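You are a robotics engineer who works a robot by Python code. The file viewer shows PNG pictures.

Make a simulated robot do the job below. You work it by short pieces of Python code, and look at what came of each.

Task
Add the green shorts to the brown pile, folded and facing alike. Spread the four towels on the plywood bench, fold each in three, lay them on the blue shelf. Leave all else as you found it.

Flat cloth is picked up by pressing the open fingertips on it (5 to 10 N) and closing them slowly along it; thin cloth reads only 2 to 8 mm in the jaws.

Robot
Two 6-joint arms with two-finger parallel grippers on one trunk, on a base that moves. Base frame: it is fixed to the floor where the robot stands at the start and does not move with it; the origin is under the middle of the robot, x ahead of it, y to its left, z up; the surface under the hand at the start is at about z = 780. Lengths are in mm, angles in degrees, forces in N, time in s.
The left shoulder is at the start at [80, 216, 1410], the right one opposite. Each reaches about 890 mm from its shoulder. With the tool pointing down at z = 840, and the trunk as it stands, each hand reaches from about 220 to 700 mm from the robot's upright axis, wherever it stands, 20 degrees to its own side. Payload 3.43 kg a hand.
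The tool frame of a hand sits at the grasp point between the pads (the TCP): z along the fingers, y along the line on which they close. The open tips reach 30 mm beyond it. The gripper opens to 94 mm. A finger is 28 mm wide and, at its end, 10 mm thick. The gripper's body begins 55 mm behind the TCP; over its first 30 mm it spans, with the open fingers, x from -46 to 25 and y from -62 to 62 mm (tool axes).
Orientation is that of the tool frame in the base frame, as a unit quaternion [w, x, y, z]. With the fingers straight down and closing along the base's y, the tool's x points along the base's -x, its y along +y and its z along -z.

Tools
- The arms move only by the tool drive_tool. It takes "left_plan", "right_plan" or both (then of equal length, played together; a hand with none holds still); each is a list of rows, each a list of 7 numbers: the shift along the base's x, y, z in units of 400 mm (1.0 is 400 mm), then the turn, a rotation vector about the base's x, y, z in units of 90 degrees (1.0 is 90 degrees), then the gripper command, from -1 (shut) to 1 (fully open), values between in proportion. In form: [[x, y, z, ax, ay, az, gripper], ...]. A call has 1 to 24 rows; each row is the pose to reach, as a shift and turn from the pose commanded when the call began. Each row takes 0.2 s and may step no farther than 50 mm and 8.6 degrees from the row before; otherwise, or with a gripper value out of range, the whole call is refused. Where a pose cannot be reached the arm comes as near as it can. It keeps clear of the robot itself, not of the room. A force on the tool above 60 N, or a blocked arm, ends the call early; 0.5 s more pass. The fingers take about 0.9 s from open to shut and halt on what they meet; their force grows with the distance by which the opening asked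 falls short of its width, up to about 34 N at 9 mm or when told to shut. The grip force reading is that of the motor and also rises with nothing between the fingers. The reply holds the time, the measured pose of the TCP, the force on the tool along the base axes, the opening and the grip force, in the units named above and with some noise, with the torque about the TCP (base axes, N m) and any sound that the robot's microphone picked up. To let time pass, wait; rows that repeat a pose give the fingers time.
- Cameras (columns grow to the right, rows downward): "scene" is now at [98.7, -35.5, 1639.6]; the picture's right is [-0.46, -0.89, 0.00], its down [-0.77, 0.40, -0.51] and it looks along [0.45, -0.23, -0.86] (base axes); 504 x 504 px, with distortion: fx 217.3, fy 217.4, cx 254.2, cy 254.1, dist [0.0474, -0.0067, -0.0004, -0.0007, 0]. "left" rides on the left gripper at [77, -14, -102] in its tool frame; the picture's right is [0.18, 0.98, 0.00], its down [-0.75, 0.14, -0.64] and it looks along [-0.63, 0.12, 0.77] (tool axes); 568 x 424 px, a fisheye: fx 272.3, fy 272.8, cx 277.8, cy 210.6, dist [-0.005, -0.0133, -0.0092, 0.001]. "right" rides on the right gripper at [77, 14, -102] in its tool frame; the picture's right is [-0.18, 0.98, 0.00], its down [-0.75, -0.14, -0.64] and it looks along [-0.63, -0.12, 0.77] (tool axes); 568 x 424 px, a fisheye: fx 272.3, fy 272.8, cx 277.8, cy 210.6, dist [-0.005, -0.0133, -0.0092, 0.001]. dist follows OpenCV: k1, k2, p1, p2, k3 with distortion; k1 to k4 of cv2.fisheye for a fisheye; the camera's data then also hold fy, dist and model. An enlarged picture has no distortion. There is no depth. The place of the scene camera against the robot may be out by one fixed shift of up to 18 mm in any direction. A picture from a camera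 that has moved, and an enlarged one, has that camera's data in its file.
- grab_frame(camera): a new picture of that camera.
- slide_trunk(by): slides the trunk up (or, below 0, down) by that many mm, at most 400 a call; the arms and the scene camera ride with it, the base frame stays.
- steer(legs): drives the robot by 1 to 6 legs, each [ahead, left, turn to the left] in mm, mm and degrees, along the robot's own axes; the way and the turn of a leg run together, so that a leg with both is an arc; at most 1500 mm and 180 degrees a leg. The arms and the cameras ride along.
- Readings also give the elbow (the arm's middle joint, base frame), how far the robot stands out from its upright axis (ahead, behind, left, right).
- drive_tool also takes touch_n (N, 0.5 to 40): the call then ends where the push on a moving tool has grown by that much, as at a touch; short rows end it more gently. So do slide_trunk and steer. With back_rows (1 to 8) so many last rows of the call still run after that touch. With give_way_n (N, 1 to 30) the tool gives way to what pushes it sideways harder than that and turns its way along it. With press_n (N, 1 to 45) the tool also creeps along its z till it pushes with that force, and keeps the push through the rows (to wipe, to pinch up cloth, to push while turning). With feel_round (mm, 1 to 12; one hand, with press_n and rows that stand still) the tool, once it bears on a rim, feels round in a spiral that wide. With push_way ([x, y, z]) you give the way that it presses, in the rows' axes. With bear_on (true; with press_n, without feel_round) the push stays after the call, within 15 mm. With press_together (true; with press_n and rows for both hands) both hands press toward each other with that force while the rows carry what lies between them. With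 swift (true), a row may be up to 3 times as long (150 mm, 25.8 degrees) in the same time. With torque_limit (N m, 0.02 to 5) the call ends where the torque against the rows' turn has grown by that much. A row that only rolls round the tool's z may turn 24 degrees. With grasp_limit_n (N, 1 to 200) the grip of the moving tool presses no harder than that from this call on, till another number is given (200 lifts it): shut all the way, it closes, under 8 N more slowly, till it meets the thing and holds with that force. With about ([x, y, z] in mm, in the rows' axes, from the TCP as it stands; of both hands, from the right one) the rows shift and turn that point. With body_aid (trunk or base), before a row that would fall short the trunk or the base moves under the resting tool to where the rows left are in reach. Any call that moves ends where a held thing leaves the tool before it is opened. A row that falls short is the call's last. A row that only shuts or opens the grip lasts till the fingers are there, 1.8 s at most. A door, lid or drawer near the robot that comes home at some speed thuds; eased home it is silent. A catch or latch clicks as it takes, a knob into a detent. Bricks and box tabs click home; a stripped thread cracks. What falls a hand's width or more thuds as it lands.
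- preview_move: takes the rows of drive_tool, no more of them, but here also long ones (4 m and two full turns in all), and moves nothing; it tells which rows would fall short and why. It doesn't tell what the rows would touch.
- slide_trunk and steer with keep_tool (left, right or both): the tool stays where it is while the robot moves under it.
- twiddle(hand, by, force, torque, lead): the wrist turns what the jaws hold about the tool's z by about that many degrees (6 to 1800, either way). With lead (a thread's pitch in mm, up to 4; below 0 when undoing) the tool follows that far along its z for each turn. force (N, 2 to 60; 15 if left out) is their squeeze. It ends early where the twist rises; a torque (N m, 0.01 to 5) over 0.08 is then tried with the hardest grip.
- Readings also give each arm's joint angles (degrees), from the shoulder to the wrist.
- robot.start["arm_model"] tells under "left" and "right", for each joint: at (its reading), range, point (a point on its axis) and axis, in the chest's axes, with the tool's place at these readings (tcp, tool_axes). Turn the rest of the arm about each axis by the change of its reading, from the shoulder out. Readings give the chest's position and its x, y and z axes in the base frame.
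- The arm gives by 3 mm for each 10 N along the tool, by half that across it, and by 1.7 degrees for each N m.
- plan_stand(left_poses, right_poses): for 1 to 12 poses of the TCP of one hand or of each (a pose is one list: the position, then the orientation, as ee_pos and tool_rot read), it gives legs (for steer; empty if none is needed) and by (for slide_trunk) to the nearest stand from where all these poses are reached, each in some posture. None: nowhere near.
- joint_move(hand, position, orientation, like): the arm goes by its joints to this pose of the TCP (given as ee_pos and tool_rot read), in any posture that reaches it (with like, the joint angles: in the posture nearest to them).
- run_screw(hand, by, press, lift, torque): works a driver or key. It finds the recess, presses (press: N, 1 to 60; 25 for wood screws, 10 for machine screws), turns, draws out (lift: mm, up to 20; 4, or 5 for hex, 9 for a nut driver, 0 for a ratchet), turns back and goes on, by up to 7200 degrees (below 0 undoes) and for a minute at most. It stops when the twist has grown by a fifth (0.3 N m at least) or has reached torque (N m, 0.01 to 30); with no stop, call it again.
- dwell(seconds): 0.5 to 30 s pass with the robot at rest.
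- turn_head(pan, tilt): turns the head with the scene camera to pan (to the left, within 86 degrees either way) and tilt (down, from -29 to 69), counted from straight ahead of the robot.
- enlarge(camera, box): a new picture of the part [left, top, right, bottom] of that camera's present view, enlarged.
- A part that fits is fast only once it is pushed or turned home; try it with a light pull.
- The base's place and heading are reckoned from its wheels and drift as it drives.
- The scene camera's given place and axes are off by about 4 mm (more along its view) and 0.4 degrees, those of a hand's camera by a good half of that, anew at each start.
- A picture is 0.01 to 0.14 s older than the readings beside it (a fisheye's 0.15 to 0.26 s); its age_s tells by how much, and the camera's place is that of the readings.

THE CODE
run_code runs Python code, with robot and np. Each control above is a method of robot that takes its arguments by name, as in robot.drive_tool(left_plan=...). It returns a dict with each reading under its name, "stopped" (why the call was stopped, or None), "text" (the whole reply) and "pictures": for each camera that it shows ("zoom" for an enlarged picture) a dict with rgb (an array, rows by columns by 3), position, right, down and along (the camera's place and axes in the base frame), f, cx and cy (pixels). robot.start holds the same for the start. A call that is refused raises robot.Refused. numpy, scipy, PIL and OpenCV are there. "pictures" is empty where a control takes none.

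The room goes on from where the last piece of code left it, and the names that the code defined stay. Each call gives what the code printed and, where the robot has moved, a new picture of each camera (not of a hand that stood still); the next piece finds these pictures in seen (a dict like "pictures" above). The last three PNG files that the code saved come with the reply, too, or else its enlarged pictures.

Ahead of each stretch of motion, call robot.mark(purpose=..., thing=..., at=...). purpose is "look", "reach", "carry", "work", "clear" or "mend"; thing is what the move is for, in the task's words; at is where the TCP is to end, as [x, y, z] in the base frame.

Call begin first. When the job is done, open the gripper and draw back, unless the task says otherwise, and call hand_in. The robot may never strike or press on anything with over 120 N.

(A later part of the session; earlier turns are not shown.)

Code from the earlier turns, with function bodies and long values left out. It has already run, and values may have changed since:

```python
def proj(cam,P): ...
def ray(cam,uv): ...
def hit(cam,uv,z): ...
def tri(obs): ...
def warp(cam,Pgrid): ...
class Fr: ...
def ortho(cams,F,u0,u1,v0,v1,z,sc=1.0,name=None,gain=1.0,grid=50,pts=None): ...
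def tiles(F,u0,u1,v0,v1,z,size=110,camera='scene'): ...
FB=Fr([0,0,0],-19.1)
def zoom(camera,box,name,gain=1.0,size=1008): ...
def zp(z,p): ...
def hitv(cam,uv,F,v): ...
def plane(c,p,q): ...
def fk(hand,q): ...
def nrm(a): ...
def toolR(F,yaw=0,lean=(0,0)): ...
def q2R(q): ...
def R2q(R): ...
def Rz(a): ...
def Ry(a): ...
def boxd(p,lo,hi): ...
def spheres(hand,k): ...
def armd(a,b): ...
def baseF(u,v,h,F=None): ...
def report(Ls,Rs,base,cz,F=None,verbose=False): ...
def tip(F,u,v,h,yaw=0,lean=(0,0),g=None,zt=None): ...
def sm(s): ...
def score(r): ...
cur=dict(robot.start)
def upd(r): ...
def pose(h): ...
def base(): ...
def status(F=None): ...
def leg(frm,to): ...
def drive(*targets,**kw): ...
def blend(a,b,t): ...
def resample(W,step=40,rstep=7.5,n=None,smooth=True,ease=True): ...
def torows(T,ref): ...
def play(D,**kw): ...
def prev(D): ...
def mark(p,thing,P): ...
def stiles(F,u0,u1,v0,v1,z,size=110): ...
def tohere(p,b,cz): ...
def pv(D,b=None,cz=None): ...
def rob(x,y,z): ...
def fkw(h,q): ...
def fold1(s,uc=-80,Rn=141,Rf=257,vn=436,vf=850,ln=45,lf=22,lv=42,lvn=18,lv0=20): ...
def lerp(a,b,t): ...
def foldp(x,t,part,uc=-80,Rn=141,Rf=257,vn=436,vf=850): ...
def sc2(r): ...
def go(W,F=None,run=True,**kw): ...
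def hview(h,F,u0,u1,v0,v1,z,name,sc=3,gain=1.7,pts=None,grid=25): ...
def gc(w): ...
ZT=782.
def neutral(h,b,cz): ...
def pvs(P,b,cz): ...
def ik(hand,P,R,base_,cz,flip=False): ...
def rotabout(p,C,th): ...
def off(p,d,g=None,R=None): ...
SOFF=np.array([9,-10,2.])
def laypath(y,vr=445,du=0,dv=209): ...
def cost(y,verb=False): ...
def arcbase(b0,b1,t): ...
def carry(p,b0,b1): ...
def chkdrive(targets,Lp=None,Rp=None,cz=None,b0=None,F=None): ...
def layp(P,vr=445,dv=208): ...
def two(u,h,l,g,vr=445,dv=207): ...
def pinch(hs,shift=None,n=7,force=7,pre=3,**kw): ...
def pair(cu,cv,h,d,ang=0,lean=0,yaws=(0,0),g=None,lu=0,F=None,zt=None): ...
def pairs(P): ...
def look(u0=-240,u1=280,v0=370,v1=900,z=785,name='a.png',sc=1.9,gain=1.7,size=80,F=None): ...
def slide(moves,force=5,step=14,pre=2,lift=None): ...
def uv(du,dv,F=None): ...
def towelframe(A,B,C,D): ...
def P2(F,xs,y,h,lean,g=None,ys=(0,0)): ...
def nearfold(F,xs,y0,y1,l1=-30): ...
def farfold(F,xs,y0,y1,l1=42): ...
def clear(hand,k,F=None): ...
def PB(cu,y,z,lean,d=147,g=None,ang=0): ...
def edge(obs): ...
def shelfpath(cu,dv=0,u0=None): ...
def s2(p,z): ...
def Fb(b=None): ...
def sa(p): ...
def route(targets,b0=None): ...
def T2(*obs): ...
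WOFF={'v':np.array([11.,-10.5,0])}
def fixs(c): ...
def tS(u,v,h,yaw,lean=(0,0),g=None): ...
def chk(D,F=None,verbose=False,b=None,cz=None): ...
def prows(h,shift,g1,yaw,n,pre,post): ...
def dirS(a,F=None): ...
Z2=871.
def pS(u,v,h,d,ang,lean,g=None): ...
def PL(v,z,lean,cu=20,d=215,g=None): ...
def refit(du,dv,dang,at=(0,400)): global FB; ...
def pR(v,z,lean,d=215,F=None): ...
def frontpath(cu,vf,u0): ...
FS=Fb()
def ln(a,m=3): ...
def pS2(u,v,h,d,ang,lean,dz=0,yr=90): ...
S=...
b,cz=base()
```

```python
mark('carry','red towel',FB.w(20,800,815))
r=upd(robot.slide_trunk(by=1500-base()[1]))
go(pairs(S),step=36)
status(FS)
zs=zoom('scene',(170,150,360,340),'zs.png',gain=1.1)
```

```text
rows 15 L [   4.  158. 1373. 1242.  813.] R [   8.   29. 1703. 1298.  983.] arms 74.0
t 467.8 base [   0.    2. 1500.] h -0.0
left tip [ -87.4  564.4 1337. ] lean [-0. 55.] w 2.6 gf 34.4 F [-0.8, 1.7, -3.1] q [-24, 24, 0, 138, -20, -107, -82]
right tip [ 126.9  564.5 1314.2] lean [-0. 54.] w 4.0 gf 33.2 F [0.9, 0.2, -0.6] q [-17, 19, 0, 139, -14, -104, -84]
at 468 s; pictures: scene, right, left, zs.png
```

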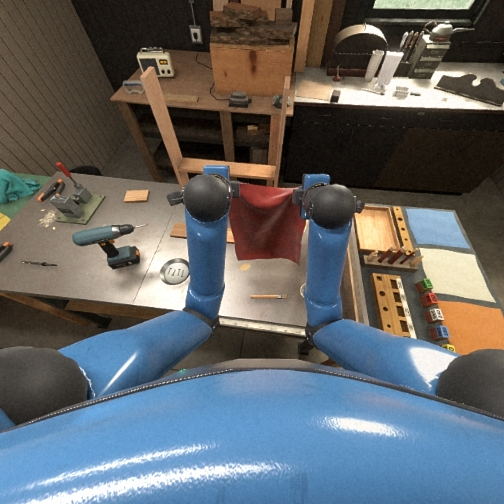

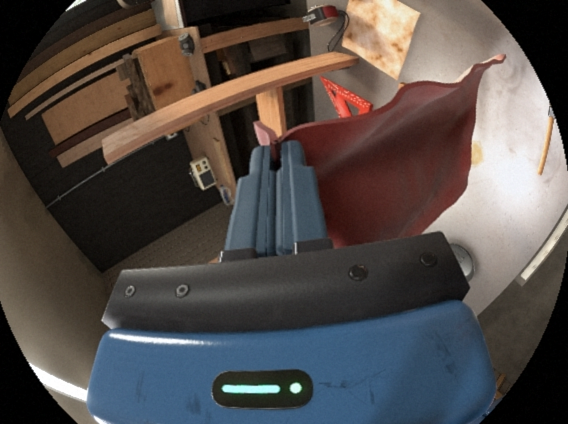

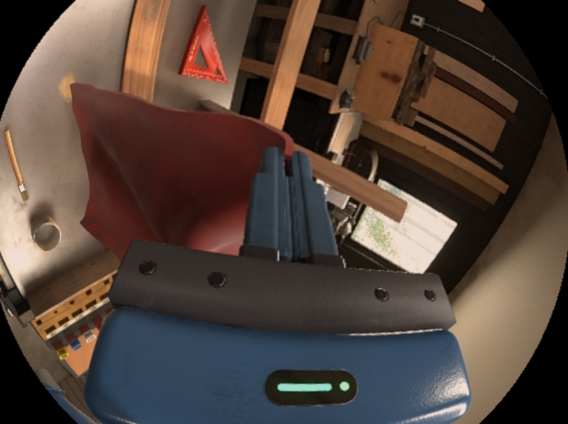

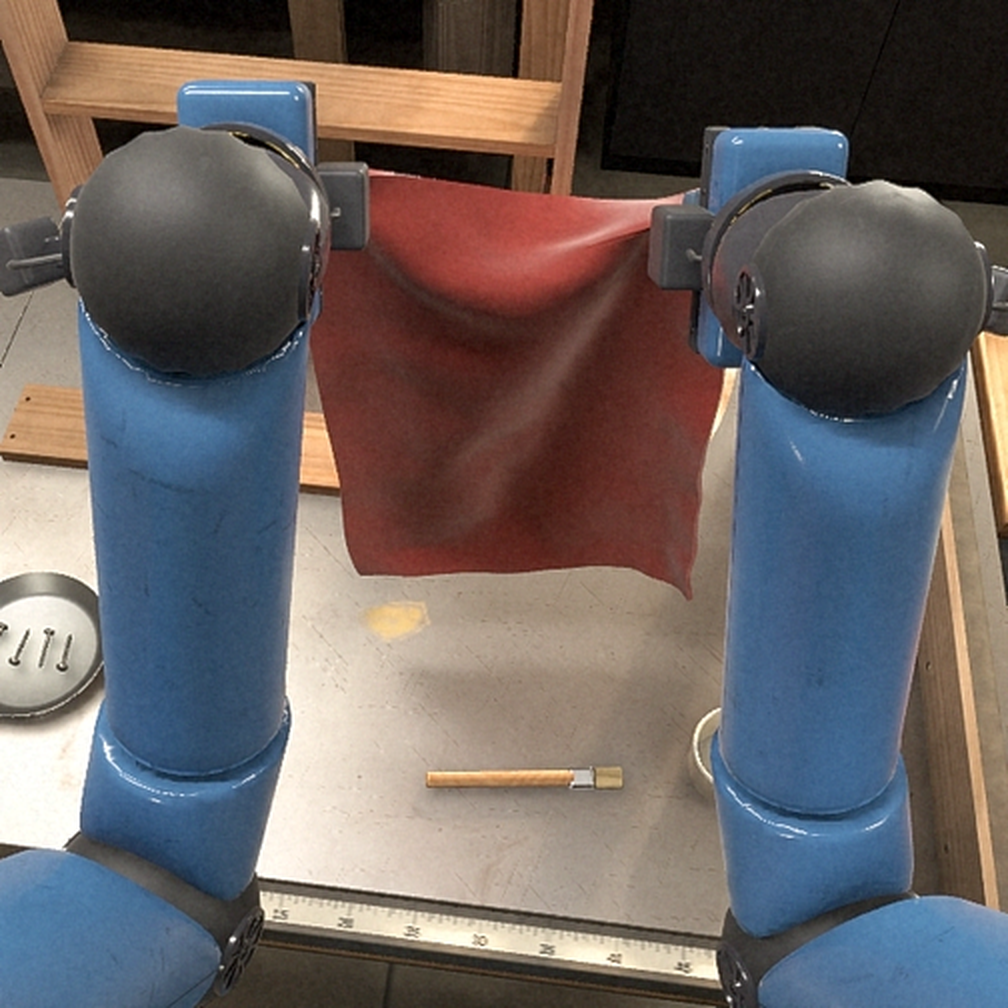

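```python
Lc=robot.grab_frame(camera='left')['pictures']['left'];Rc=robot.grab_frame(camera='right')['pictures']['right']
ortho([Lc],FS,-100,400,330,560,876,2,'m2.png',gain=1.0);ortho([Rc],FS,-100,400,600,900,876,2,'m3.png',gain=1.0)
tg=[baseF(-1420,30,212),baseF(-1100,35,270),baseF(-320,30,280)]
route(tg)
r=drive(*tg);print(r['stopped']);status()
WOFF['v']=np.array([8.,-11.,1.])
look(-500,700,-700,1100,781,'m1.png',sc=0.7,gain=1.6,size=130)
```

```text
{'saw': 84, 'rail': 41, 'handle': 134, 'green': 201, 'socks': 61, 'legL': 75}
None
t 483.7 base [-333.    0. 1500.] h -81.2
left tip [ 209.5  173.7 1336.8] lean [55. 12.] w 2.6 gf 33.8 F [-1.1, -2.5, -4.6] q [-24, 23, 0, 138, -20, -107, -82]
right tip [ 243.1  -38.7 1314.1] lean [55. 12.] w 4.0 gf 33.5 F [0.7, -1.2, 0.0] q [-17, 19, 0, 139, -14, -104, -84]
at 486 s; pictures: scene, right, left, m2.png, m3.png, m1.png
```

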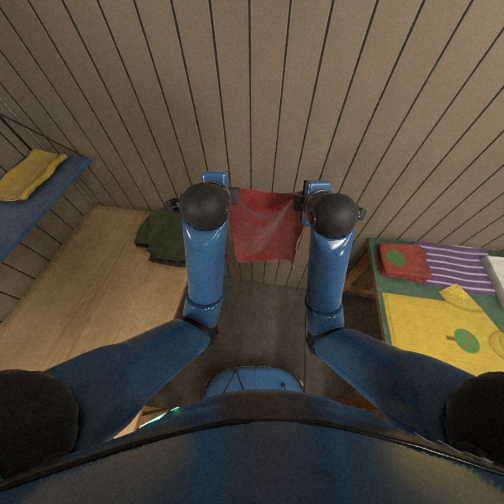

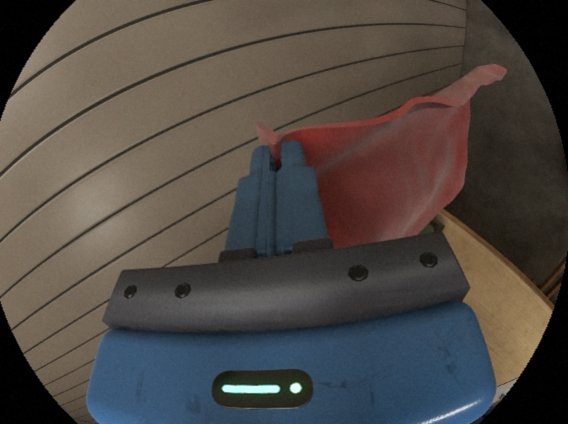

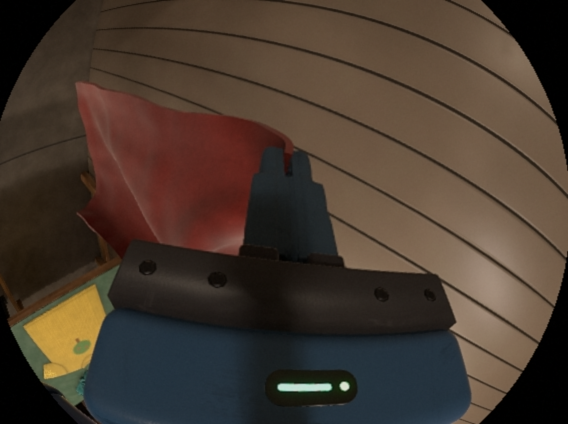

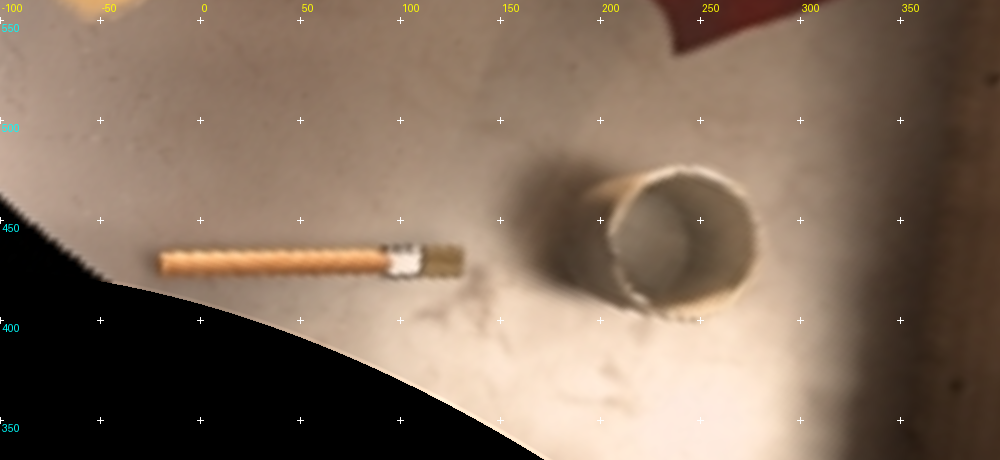

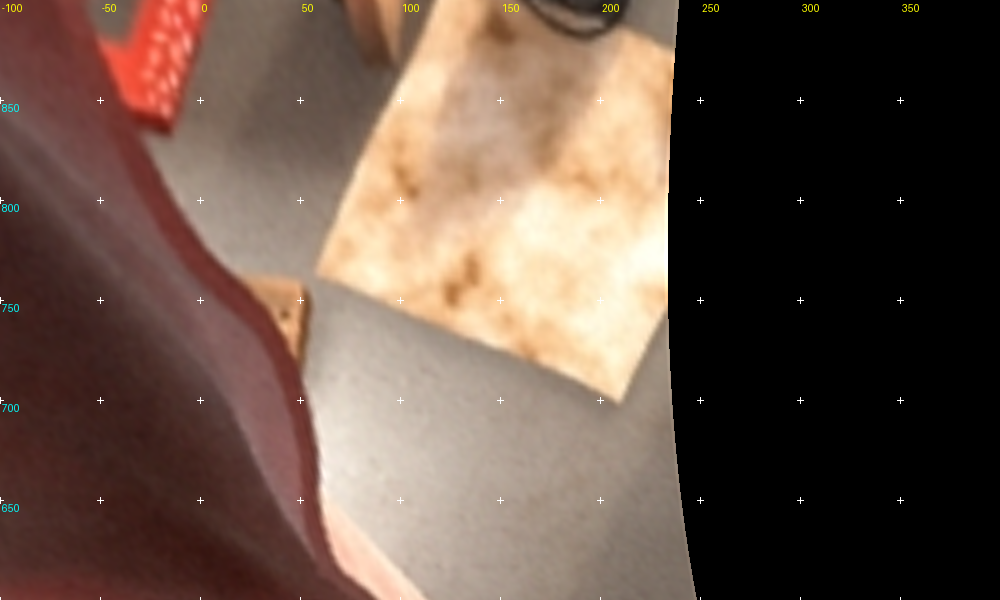

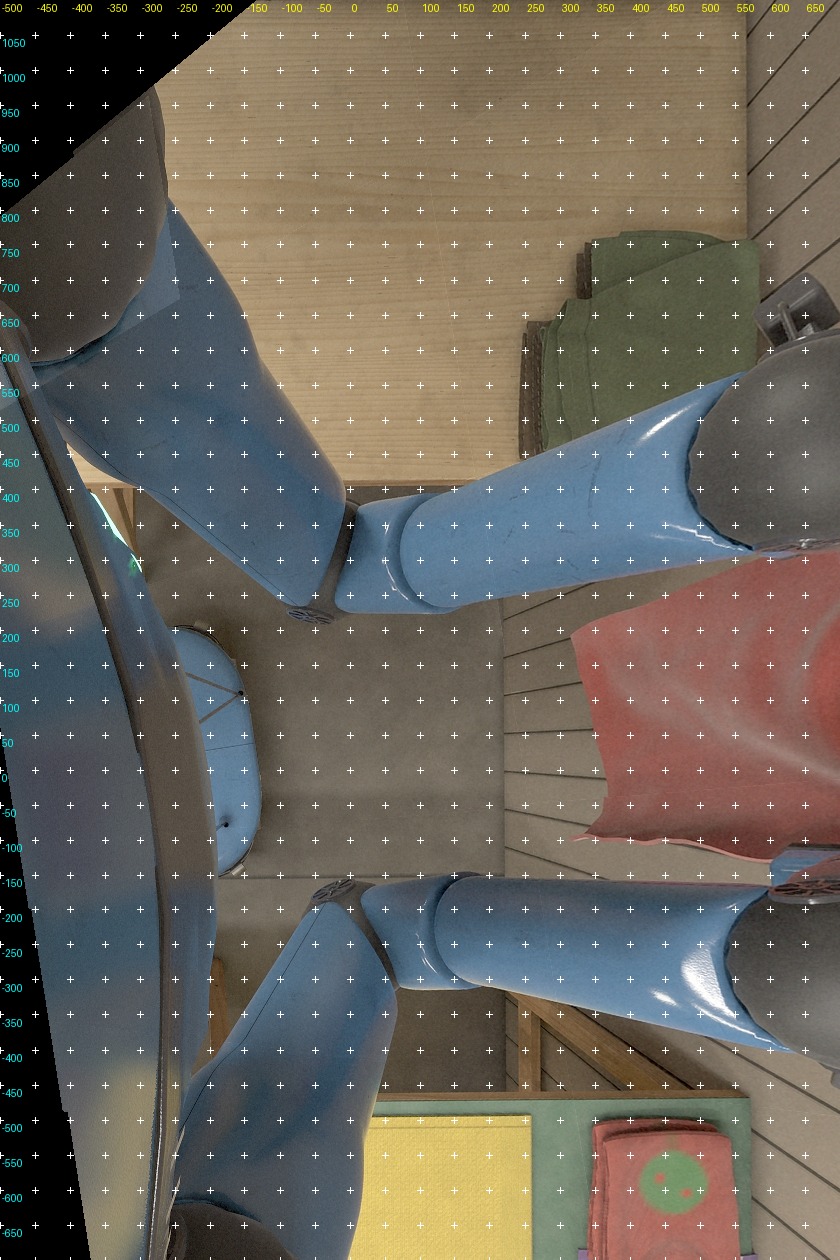

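```python
refit(5,12,0.2)
Fr0=Fb()
def pR2(F,cu,v,z,lean,d=220,dv=0,dz=0,g=None):
    return (tip(F,cu-d/2,v,z-ZT,-90,(0,lean),g),tip(F,cu+d/2,v+dv,z+dz-ZT,90,(0,lean),g))
D=go(pairs([pR2(Fr0,10,495,1220,41,218,0,-22),pR2(Fr0,0,412,1100,30,220,0,-22)]),run=False)
tg=[baseF(-110,-25,325),baseF(18,-30,360)]
route(tg)
play(D)
r=upd(robot.slide_trunk(by=-110))
r=drive(*tg);print(r['stopped']);status()
WOFF['v']=Rz(-19.6)@SOFF
look(-450,600,300,1100,781,'m1.png',sc=1.1,gain=1.7,size=110)
```

```text
rows 8 L [  6. 371. 553. 364. 340.] R [  7. 360. 847. 331. 549.] arms 125.0
{'saw': 106, 'green': 67, 'socks': 100, 'legL': 115, 'wall': 229}
None
t 495.5 base [  14.  -25. 1391.] h 0.5
left tip [-98.8 387.1 990.6] lean [-0. 30.] w 2.6 gf 34.1 F [0.3, -1.0, -4.3] q [-26, -11, 0, 139, -13, -100, -69]
right tip [120.  388.2 968.5] lean [-0. 30.] w 3.8 gf 32.8 F [0.0, 0.1, 2.1] q [-26, -13, 0, 136, -13, -96, -68]
at 497 s; pictures: scene, right, left, m1.png
```

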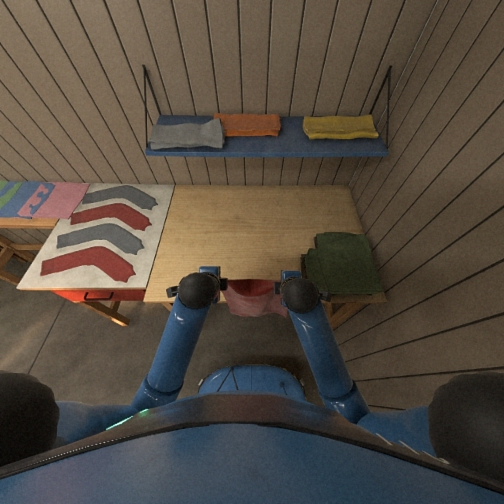

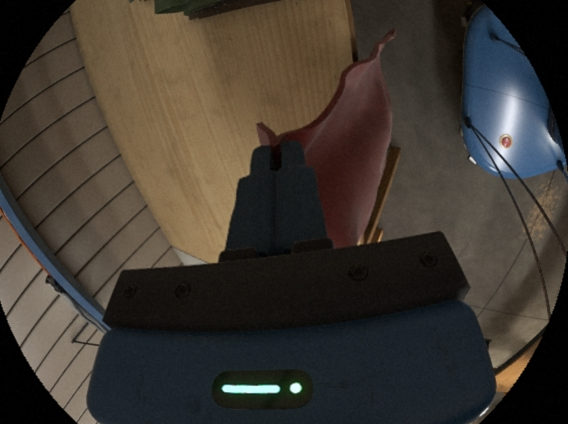

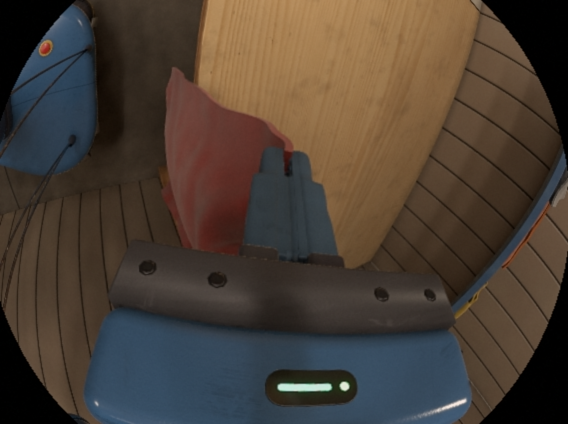

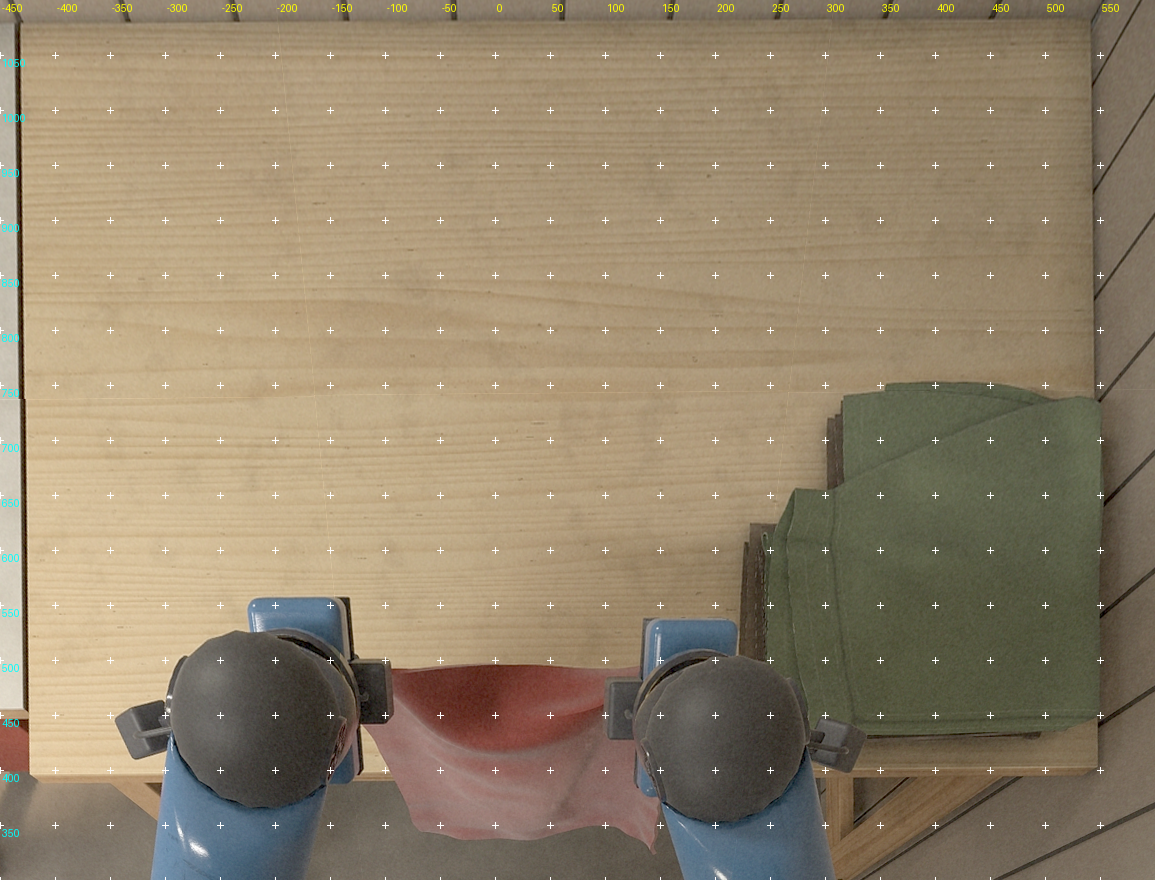

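```python
refit(-12,-3,0.45)
tg=[baseF(22,195,0)];route(tg)
mark('work','red towel: spread it on the bench',FB.w(20,797,815))
r=drive(*tg);status()
cu=(FB.l(pose('left')[0])[0]+FB.l(pose('right')[0])[0])/2
go(pairs([pR2(FB,cu,692,932,21,219,-12,-16),pR2(FB,cu,765,858,10,218,-18,-10),pR2(FB,cu,793,816,3,218,-22,-3),pR2(FB,cu,800,796,0,218,-22,0)]),step=28)
status()
look(-200,260,370,880,783,'g1.png',sc=2)
```

```text
{'saw': 197, 'green': 123, 'socks': 124, 'legR': 177, 'legL': 83, 'wall': 224}
t 499.9 base [  20.  189. 1391.] h 0.0
left tip [-88.7 601.1 990. ] lean [ 0. 30.] w 2.6 gf 34.0 F [0.4, 0.2, -2.3] q [-26, -11, 0, 139, -13, -100, -69]
right tip [130.2 600.2 968. ] lean [ 0. 30.] w 3.8 gf 33.2 F [0.2, -0.9, -0.5] q [-26, -13, 0, 136, -13, -96, -68]
rows 12 L [ 11.  33.  45. 215.  96.] R [ 13.  51.  59. 237.  96.] arms 127.0
t 503.0 base [  20.  187. 1391.] h 0.0
left tip [-88.4 799.  797.1] lean [0. 0.] w 2.6 gf 33.9 F [-1.1, 0.3, 2.1] q [-11, 34, 0, 49, 0, -83, -79]
right tip [130.2 777.4 796.8] lean [0. 0.] w 3.8 gf 32.8 F [-1.1, 0.0, -1.1] q [-12, 28, 0, 58, 0, -86, -79]
at 503 s; pictures: scene, right, left, g1.png
```

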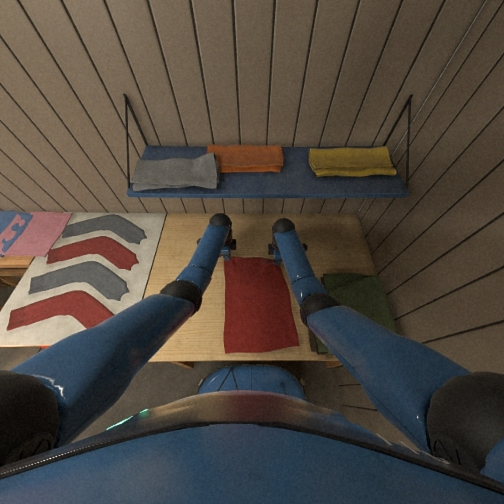

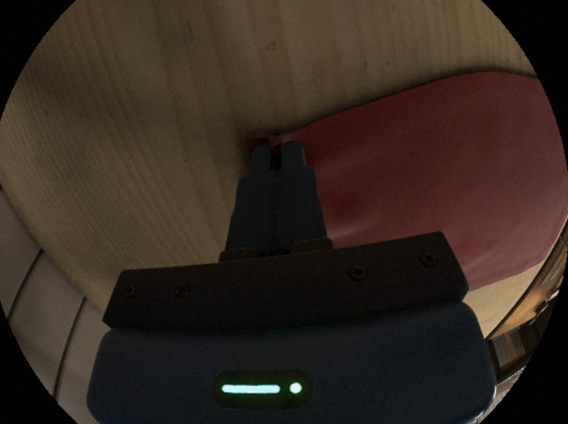

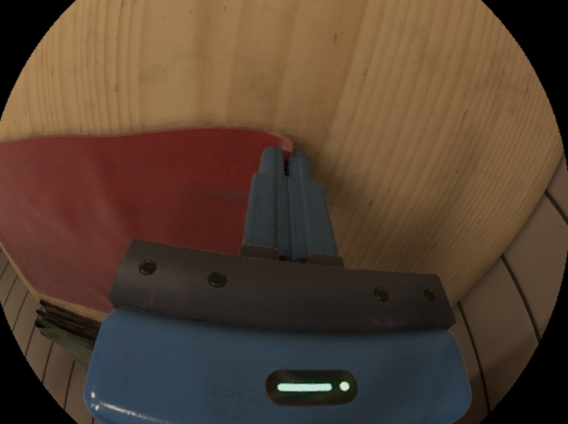

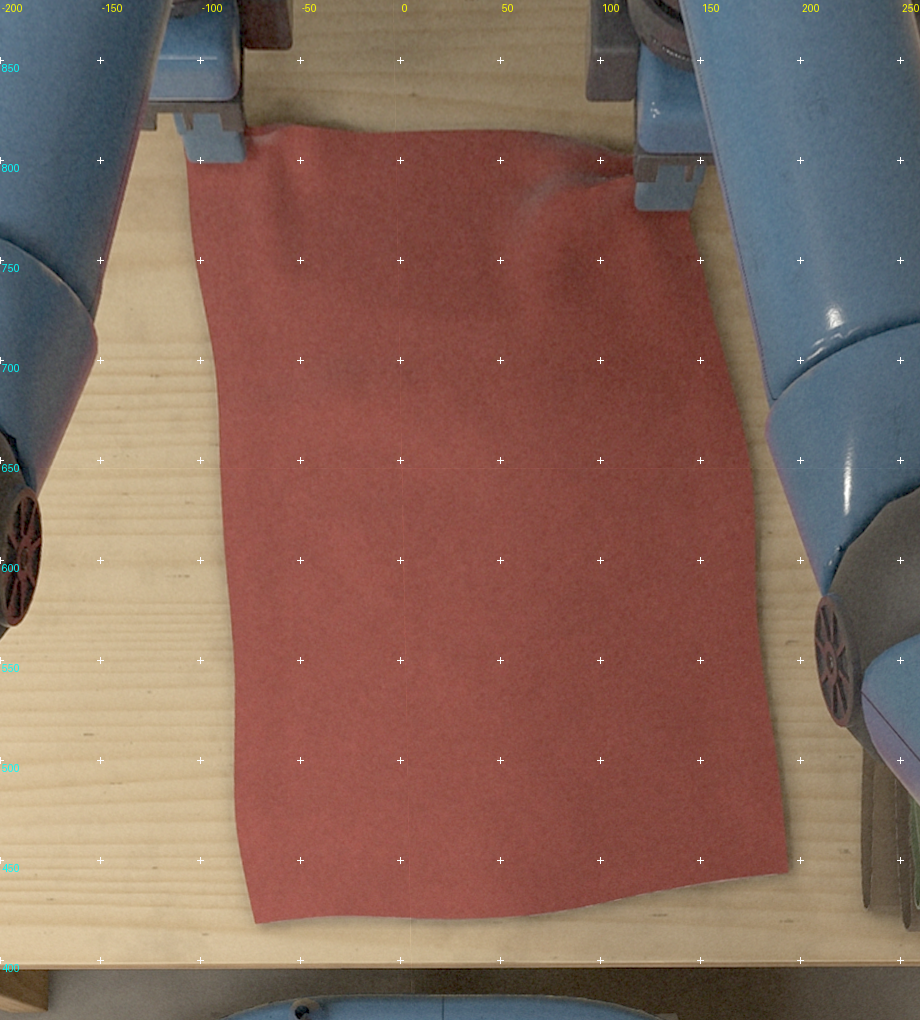

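```python
FT,L=towelframe((-72,418),(194,444),(152,838),(-110,814))
xs=(-111,111)
play(resample(pairs([pR2(FB,cu,799,796,0,218,-22,0,30)]),n=3,ease=False))
go(pairs([pR2(FB,cu,806,791,3,218,-16,0,30),pR2(FB,cu-1,824,789,7,218,-6,0,30),pR2(FB,cu-3,848,791,11,218,6,0,30),pR2(FB,cu-3,852,815,14,218,8,0,30),pR2(FB,cu+2,795,840,12,220,12,0,32)]),step=24)
mark('reach','red towel: near edge',FT.w(0,12,812))
go(pairs([P2(FT,xs,180,60,6,34),P2(FT,xs,25,48,4,34),P2(FT,xs,11,24,4,34)]),step=45)
status(FT)
look(-180,180,-40,440,782,'y2.png',F=FT,sc=2.2)
hview('left',FT,-180,-20,-40,120,783,'hl.png');hview('right',FT,20,180,-40,120,783,'hr.png')
```

```text
L 397 ang 5.8 [array([-134.,    0.]), array([134.,  -0.]), array([132., 396.]), array([-132.,  398.])]
rows 8 L [ 30.  29.  43. 194.  82.] R [ 31.  25.  38. 188.  82.] arms 126.0
rows 10 L [ 11. 112.  72. 267. 103.] R [ 16. 104.  62. 223. 103.] arms 129.0
t 509.0 base [ -65. -238. 1391.] h -5.8
left tip [-110.6   10.4  805.4] lean [0. 4.] w 32.6 gf 0.0 F [0.3, -0.2, 1.0] q [-45, -24, 0, 120, -3, -93, -39]
right tip [111.1  10.5 806.2] lean [0. 4.] w 33.4 gf 0.1 F [-1.5, -1.5, -0.4] q [-21, -28, 0, 123, -1, -90, -75]
at 509 s; pictures: scene, right, left, y2.png, hl.png, hr.png
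```

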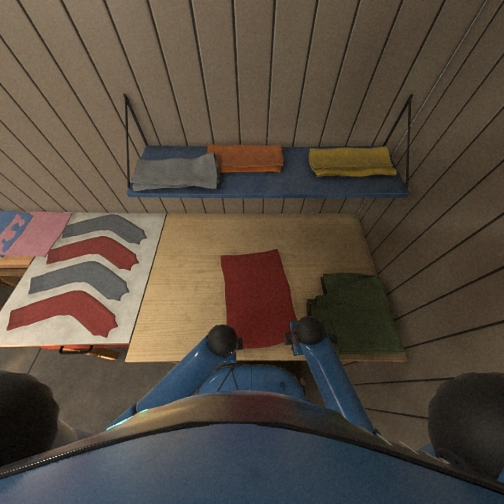

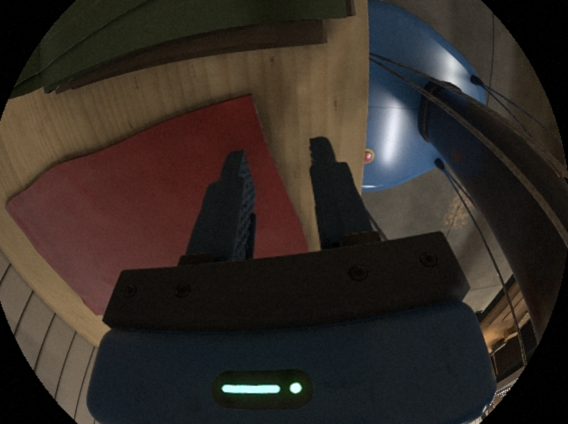

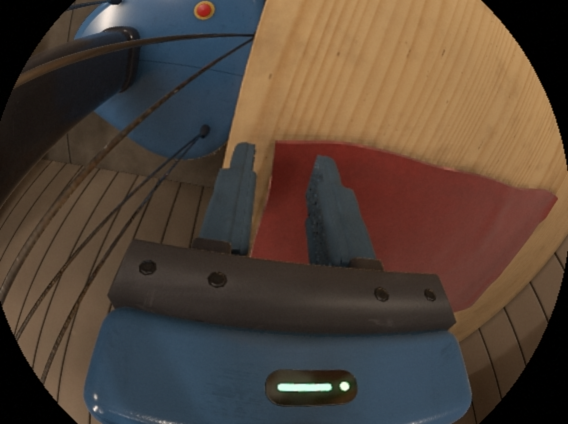

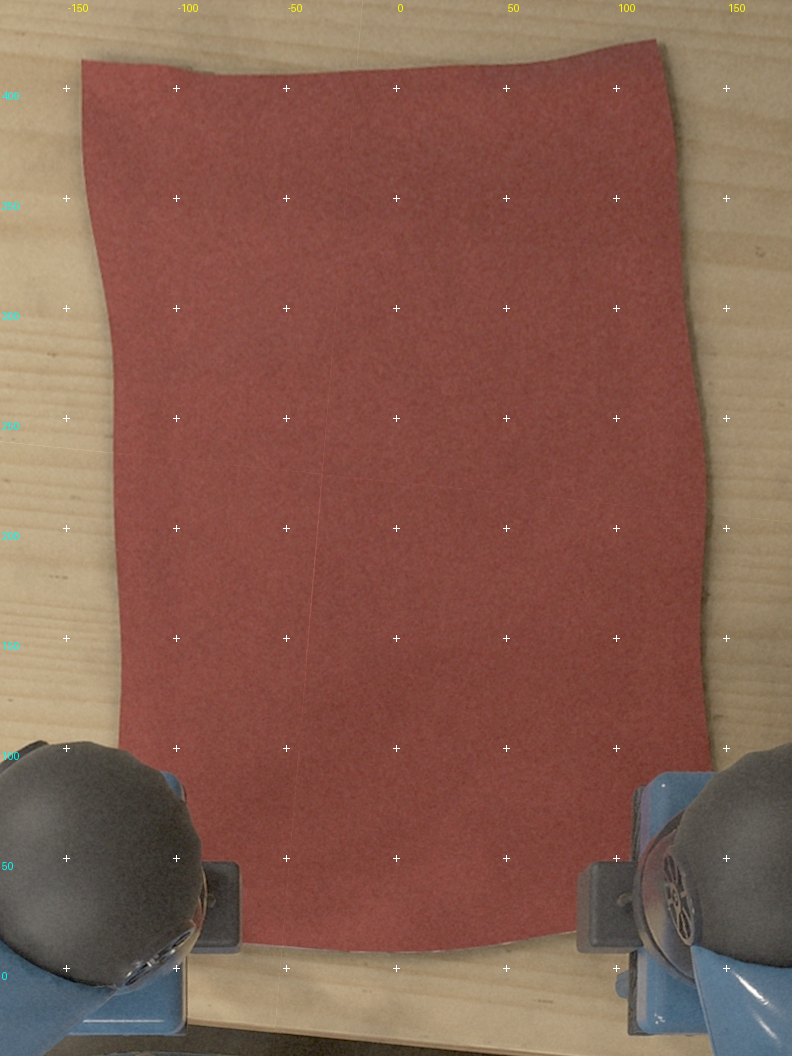

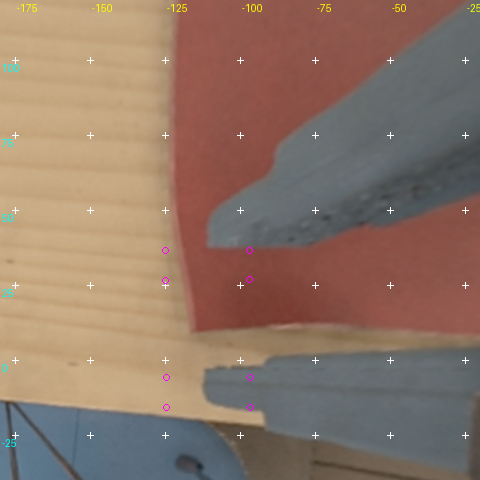

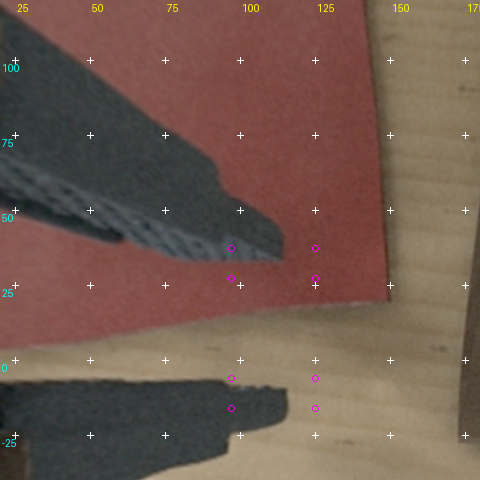

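```python
cs=[FB.l(FT.w(*p,0))[:2] for p in ((-116,10.5),(150,21),(119,420),(-143,411))];print(np.round(cs))
FT,L=towelframe(*cs)
b,cz=base()
xs=(-111,111)
N=[P2(FT,xs,11,5,4,34)]+nearfold(FT,xs,25,213)+[P2(FT,xs,221,12,-14),P2(FT,xs,276,8,0),P2(FT,xs,372,45,5)]
Fa=[P2(FT,(-109,109),385,5,-3)]+farfold(FT,(-109,109),370,153)+[P2(FT,(-109,109),100,18,0)]
for c in (1391,1375): print('near',c,report([s[0] for s in N],[s[1] for s in N],b,c))
for c in (1360,1340): print('far',c,report([s[0] for s in Fa],[s[1] for s in Fa],b,c))
```

```text
[[ -55.  430.]
 [ 208.  467.]
 [ 137.  861.]
 [-123.  826.]]
L 401 ang 9.9 [array([-133.,    4.]), array([133.,  -4.]), array([131., 396.]), array([-131.,  406.])]
near 1391 [  3.  55.  38. 228.  68.   3.  25.  18. 193.  68. 130.]
near 1375 [ -0.  65.  38. 228.  68.   0.  34.  18. 193.  68. 130.]
far 1360 [ 10.  29.  37. 196.  50.  11.  -7.  14. 162.  50. 126.]
far 1340 [  8.  39.  37. 196.  50.   8.   2.  14. 162.  50. 126.]
at 509 s; pictures: none, as the robot has not moved
```

```python
go(pairs([P2(FT,(-112,112),11,16,4,34,ys=(4,-5)),P2(FT,(-112,112),11,5,4,34,ys=(4,-5))]),step=14)
r=pinch(['left','right'],{'left':14*FT.v,'right':14*FT.v},n=6)
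status()
if min(cur['left_width'],cur['right_width'])>1.5:
    mark('work','red towel: draw it nearer',FB.w(62,445,825))
    go(pairs([pair(66,460,12,223,6.5,4,(-90,90)),pair(62,442,14,223,3.5,4,(-90,90))]),step=16)
    status()
look(-200,260,370,880,783,'g1.png',sc=2)
```

```text
rows 4 L [ 11. 250. 370. 543.  84.] R [ 25. 266. 343. 228.  84.] arms 130.0
t 512.5 base [  20.  186. 1391.] h 0.0
left tip [-38.9 457.6 782.9] lean [-1.  4.] w 4.5 gf 34.3 F [-0.7, 0.4, 6.4] q [-43, -19, 0, 112, -3, -91, -38]
right tip [183.1 487.3 782.9] lean [-1.  4.] w 6.4 gf 4.5 F [-1.8, 1.0, 6.4] q [-14, -23, 0, 115, 0, -88, -86]
rows 4 L [ 12. 248. 365. 549.  83.] R [ 26. 261. 337. 224.  84.] arms 131.0
t 513.9 base [  20.  188. 1391.] h 0.0
left tip [-49.5 435.9 793.2] lean [-0.  3.] w 4.5 gf 34.8 F [-0.5, -0.4, -1.3] q [-44, -23, 0, 117, -2, -92, -43]
right tip [173.  449.8 794. ] lean [-0.  4.] w 3.5 gf 33.9 F [2.5, -1.3, -2.0] q [-21, -29, 0, 121, -1, -88, -73]
at 514 s; pictures: scene, right, left, g1.png
```

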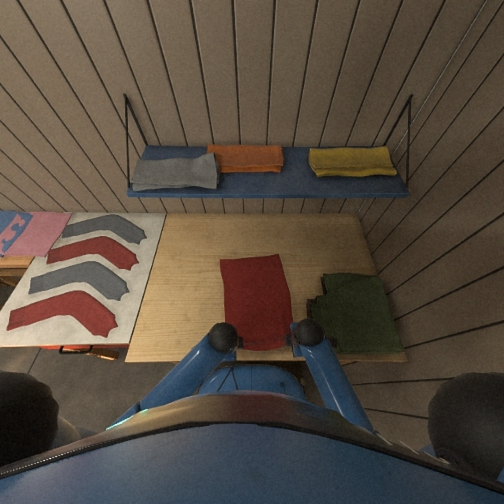

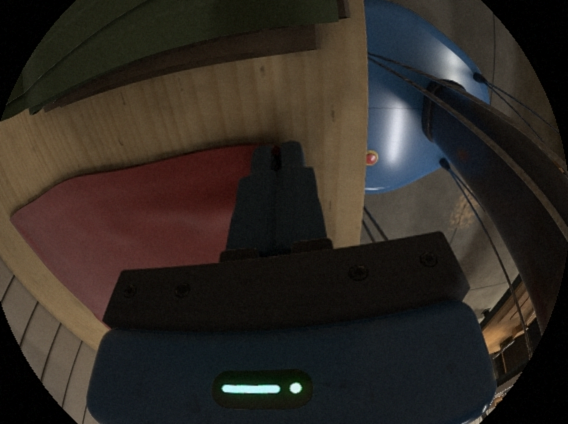

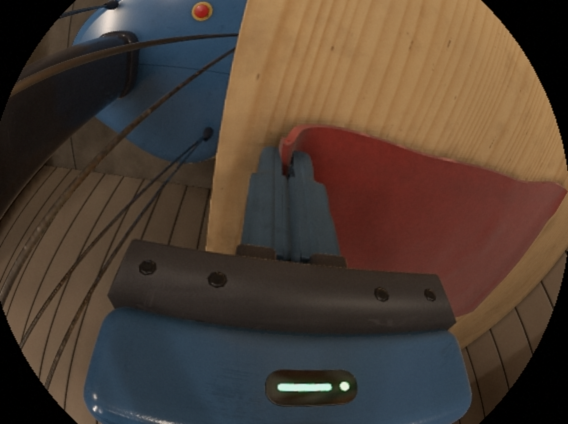

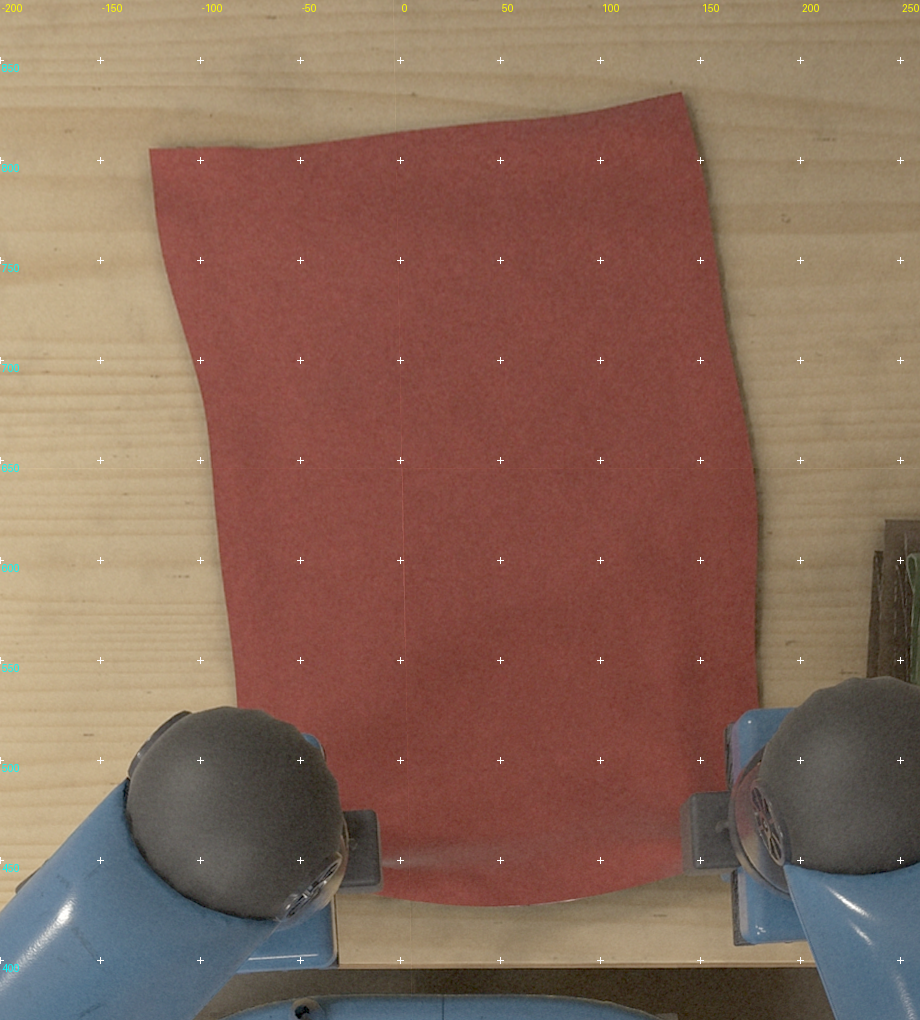

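```python
FT=Fr(FB.w(60,417,0),FB.ang+5.0)
print([FT.l(FB.w(*p,0))[:2].round() for p in ((-125,805),(141,834),(-95,660),(177,660),(-82,530),(178,530))]);status(FT)
y=214;xe=(-108,113)
mark('work','red towel: fold the near third over',FT.w(0,y,830))
go(pairs(nearfold(FT,xe,25,y)),step=36)
status(FT)
look(-180,180,-40,440,785,'y3.png',F=FT,sc=2.2)
```

```text
[array([-150.,  403.]), array([117., 408.]), array([-133.,  256.]), array([138., 232.]), array([-132.,  125.]), array([127., 102.])]
t 513.9 base [ -60. -225. 1391.] h -5.0
left tip [-107.4   28.4  793.2] lean [0. 3.] w 4.5 gf 34.8 F [-0.5, -0.4, -1.3] q [-44, -23, 0, 117, -2, -92, -43]
right tip [115.4  22.8 794. ] lean [0. 4.] w 3.5 gf 33.9 F [2.5, -1.3, -2.0] q [-21, -29, 0, 121, -1, -88, -73]
rows 11 L [  0.  66. 103. 305.  68.] R [ -0.  55.  90. 223.  68.] arms 129.0
t 516.6 base [ -60. -225. 1391.] h -5.0
left tip [-108.1  214.7  804.1] lean [  0. -29.] w 4.2 gf 33.6 F [-2.6, 0.4, 2.4] q [-14, 22, 0, 64, 10, -114, -69]
right tip [113.6 214.3 803.5] lean [  0. -30.] w 3.2 gf 34.0 F [-1.9, 0.0, 0.6] q [-11, 25, 0, 59, 3, -114, -84]
at 517 s; pictures: scene, right, left, y3.png
```

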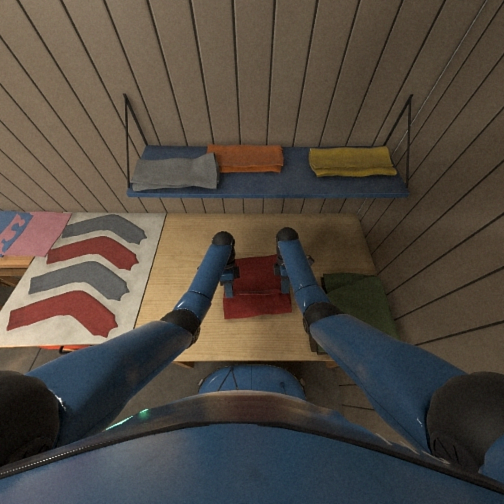

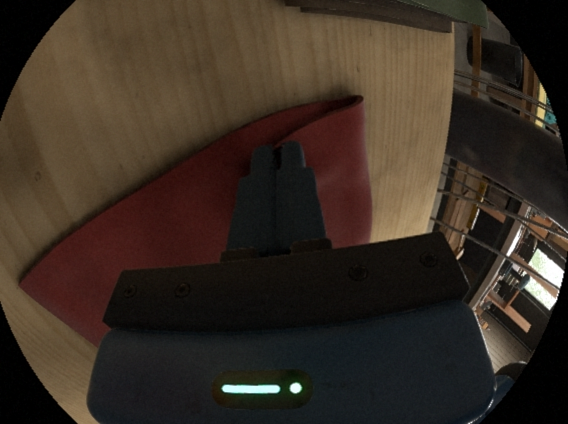

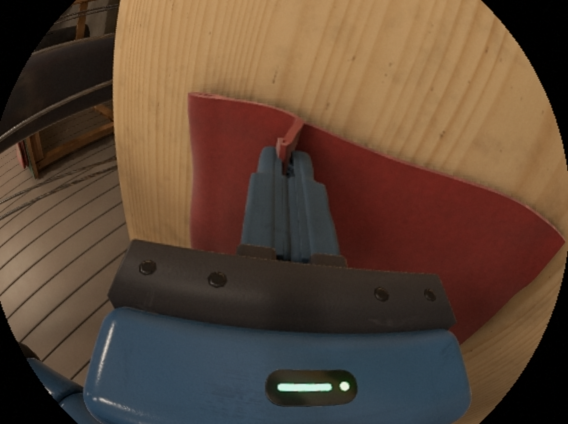

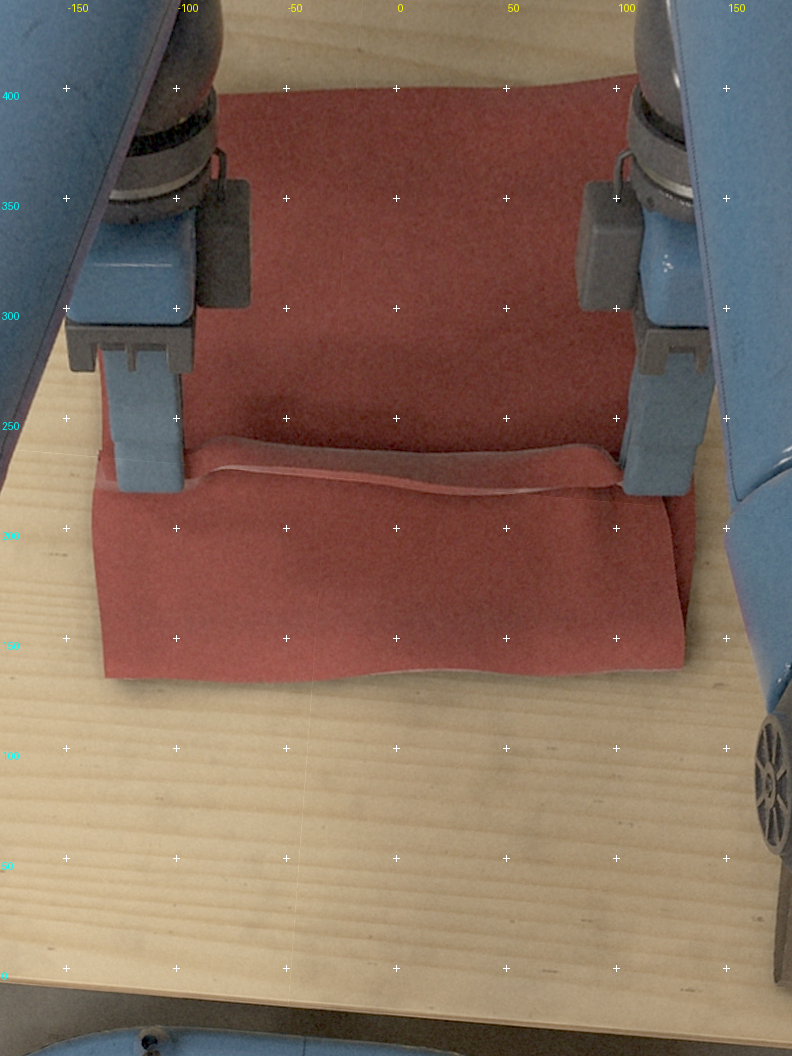

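```python
zr=zoom('right',(190,60,390,260),'zr.png',gain=1.8);zl=zoom('left',(180,60,380,260),'zl.png',gain=1.5)
look(-160,170,110,290,797,'y3.png',F=FT,sc=3.4,size=60)
```

```text
at 517 s; pictures: zr.png, zl.png, y3.png
```

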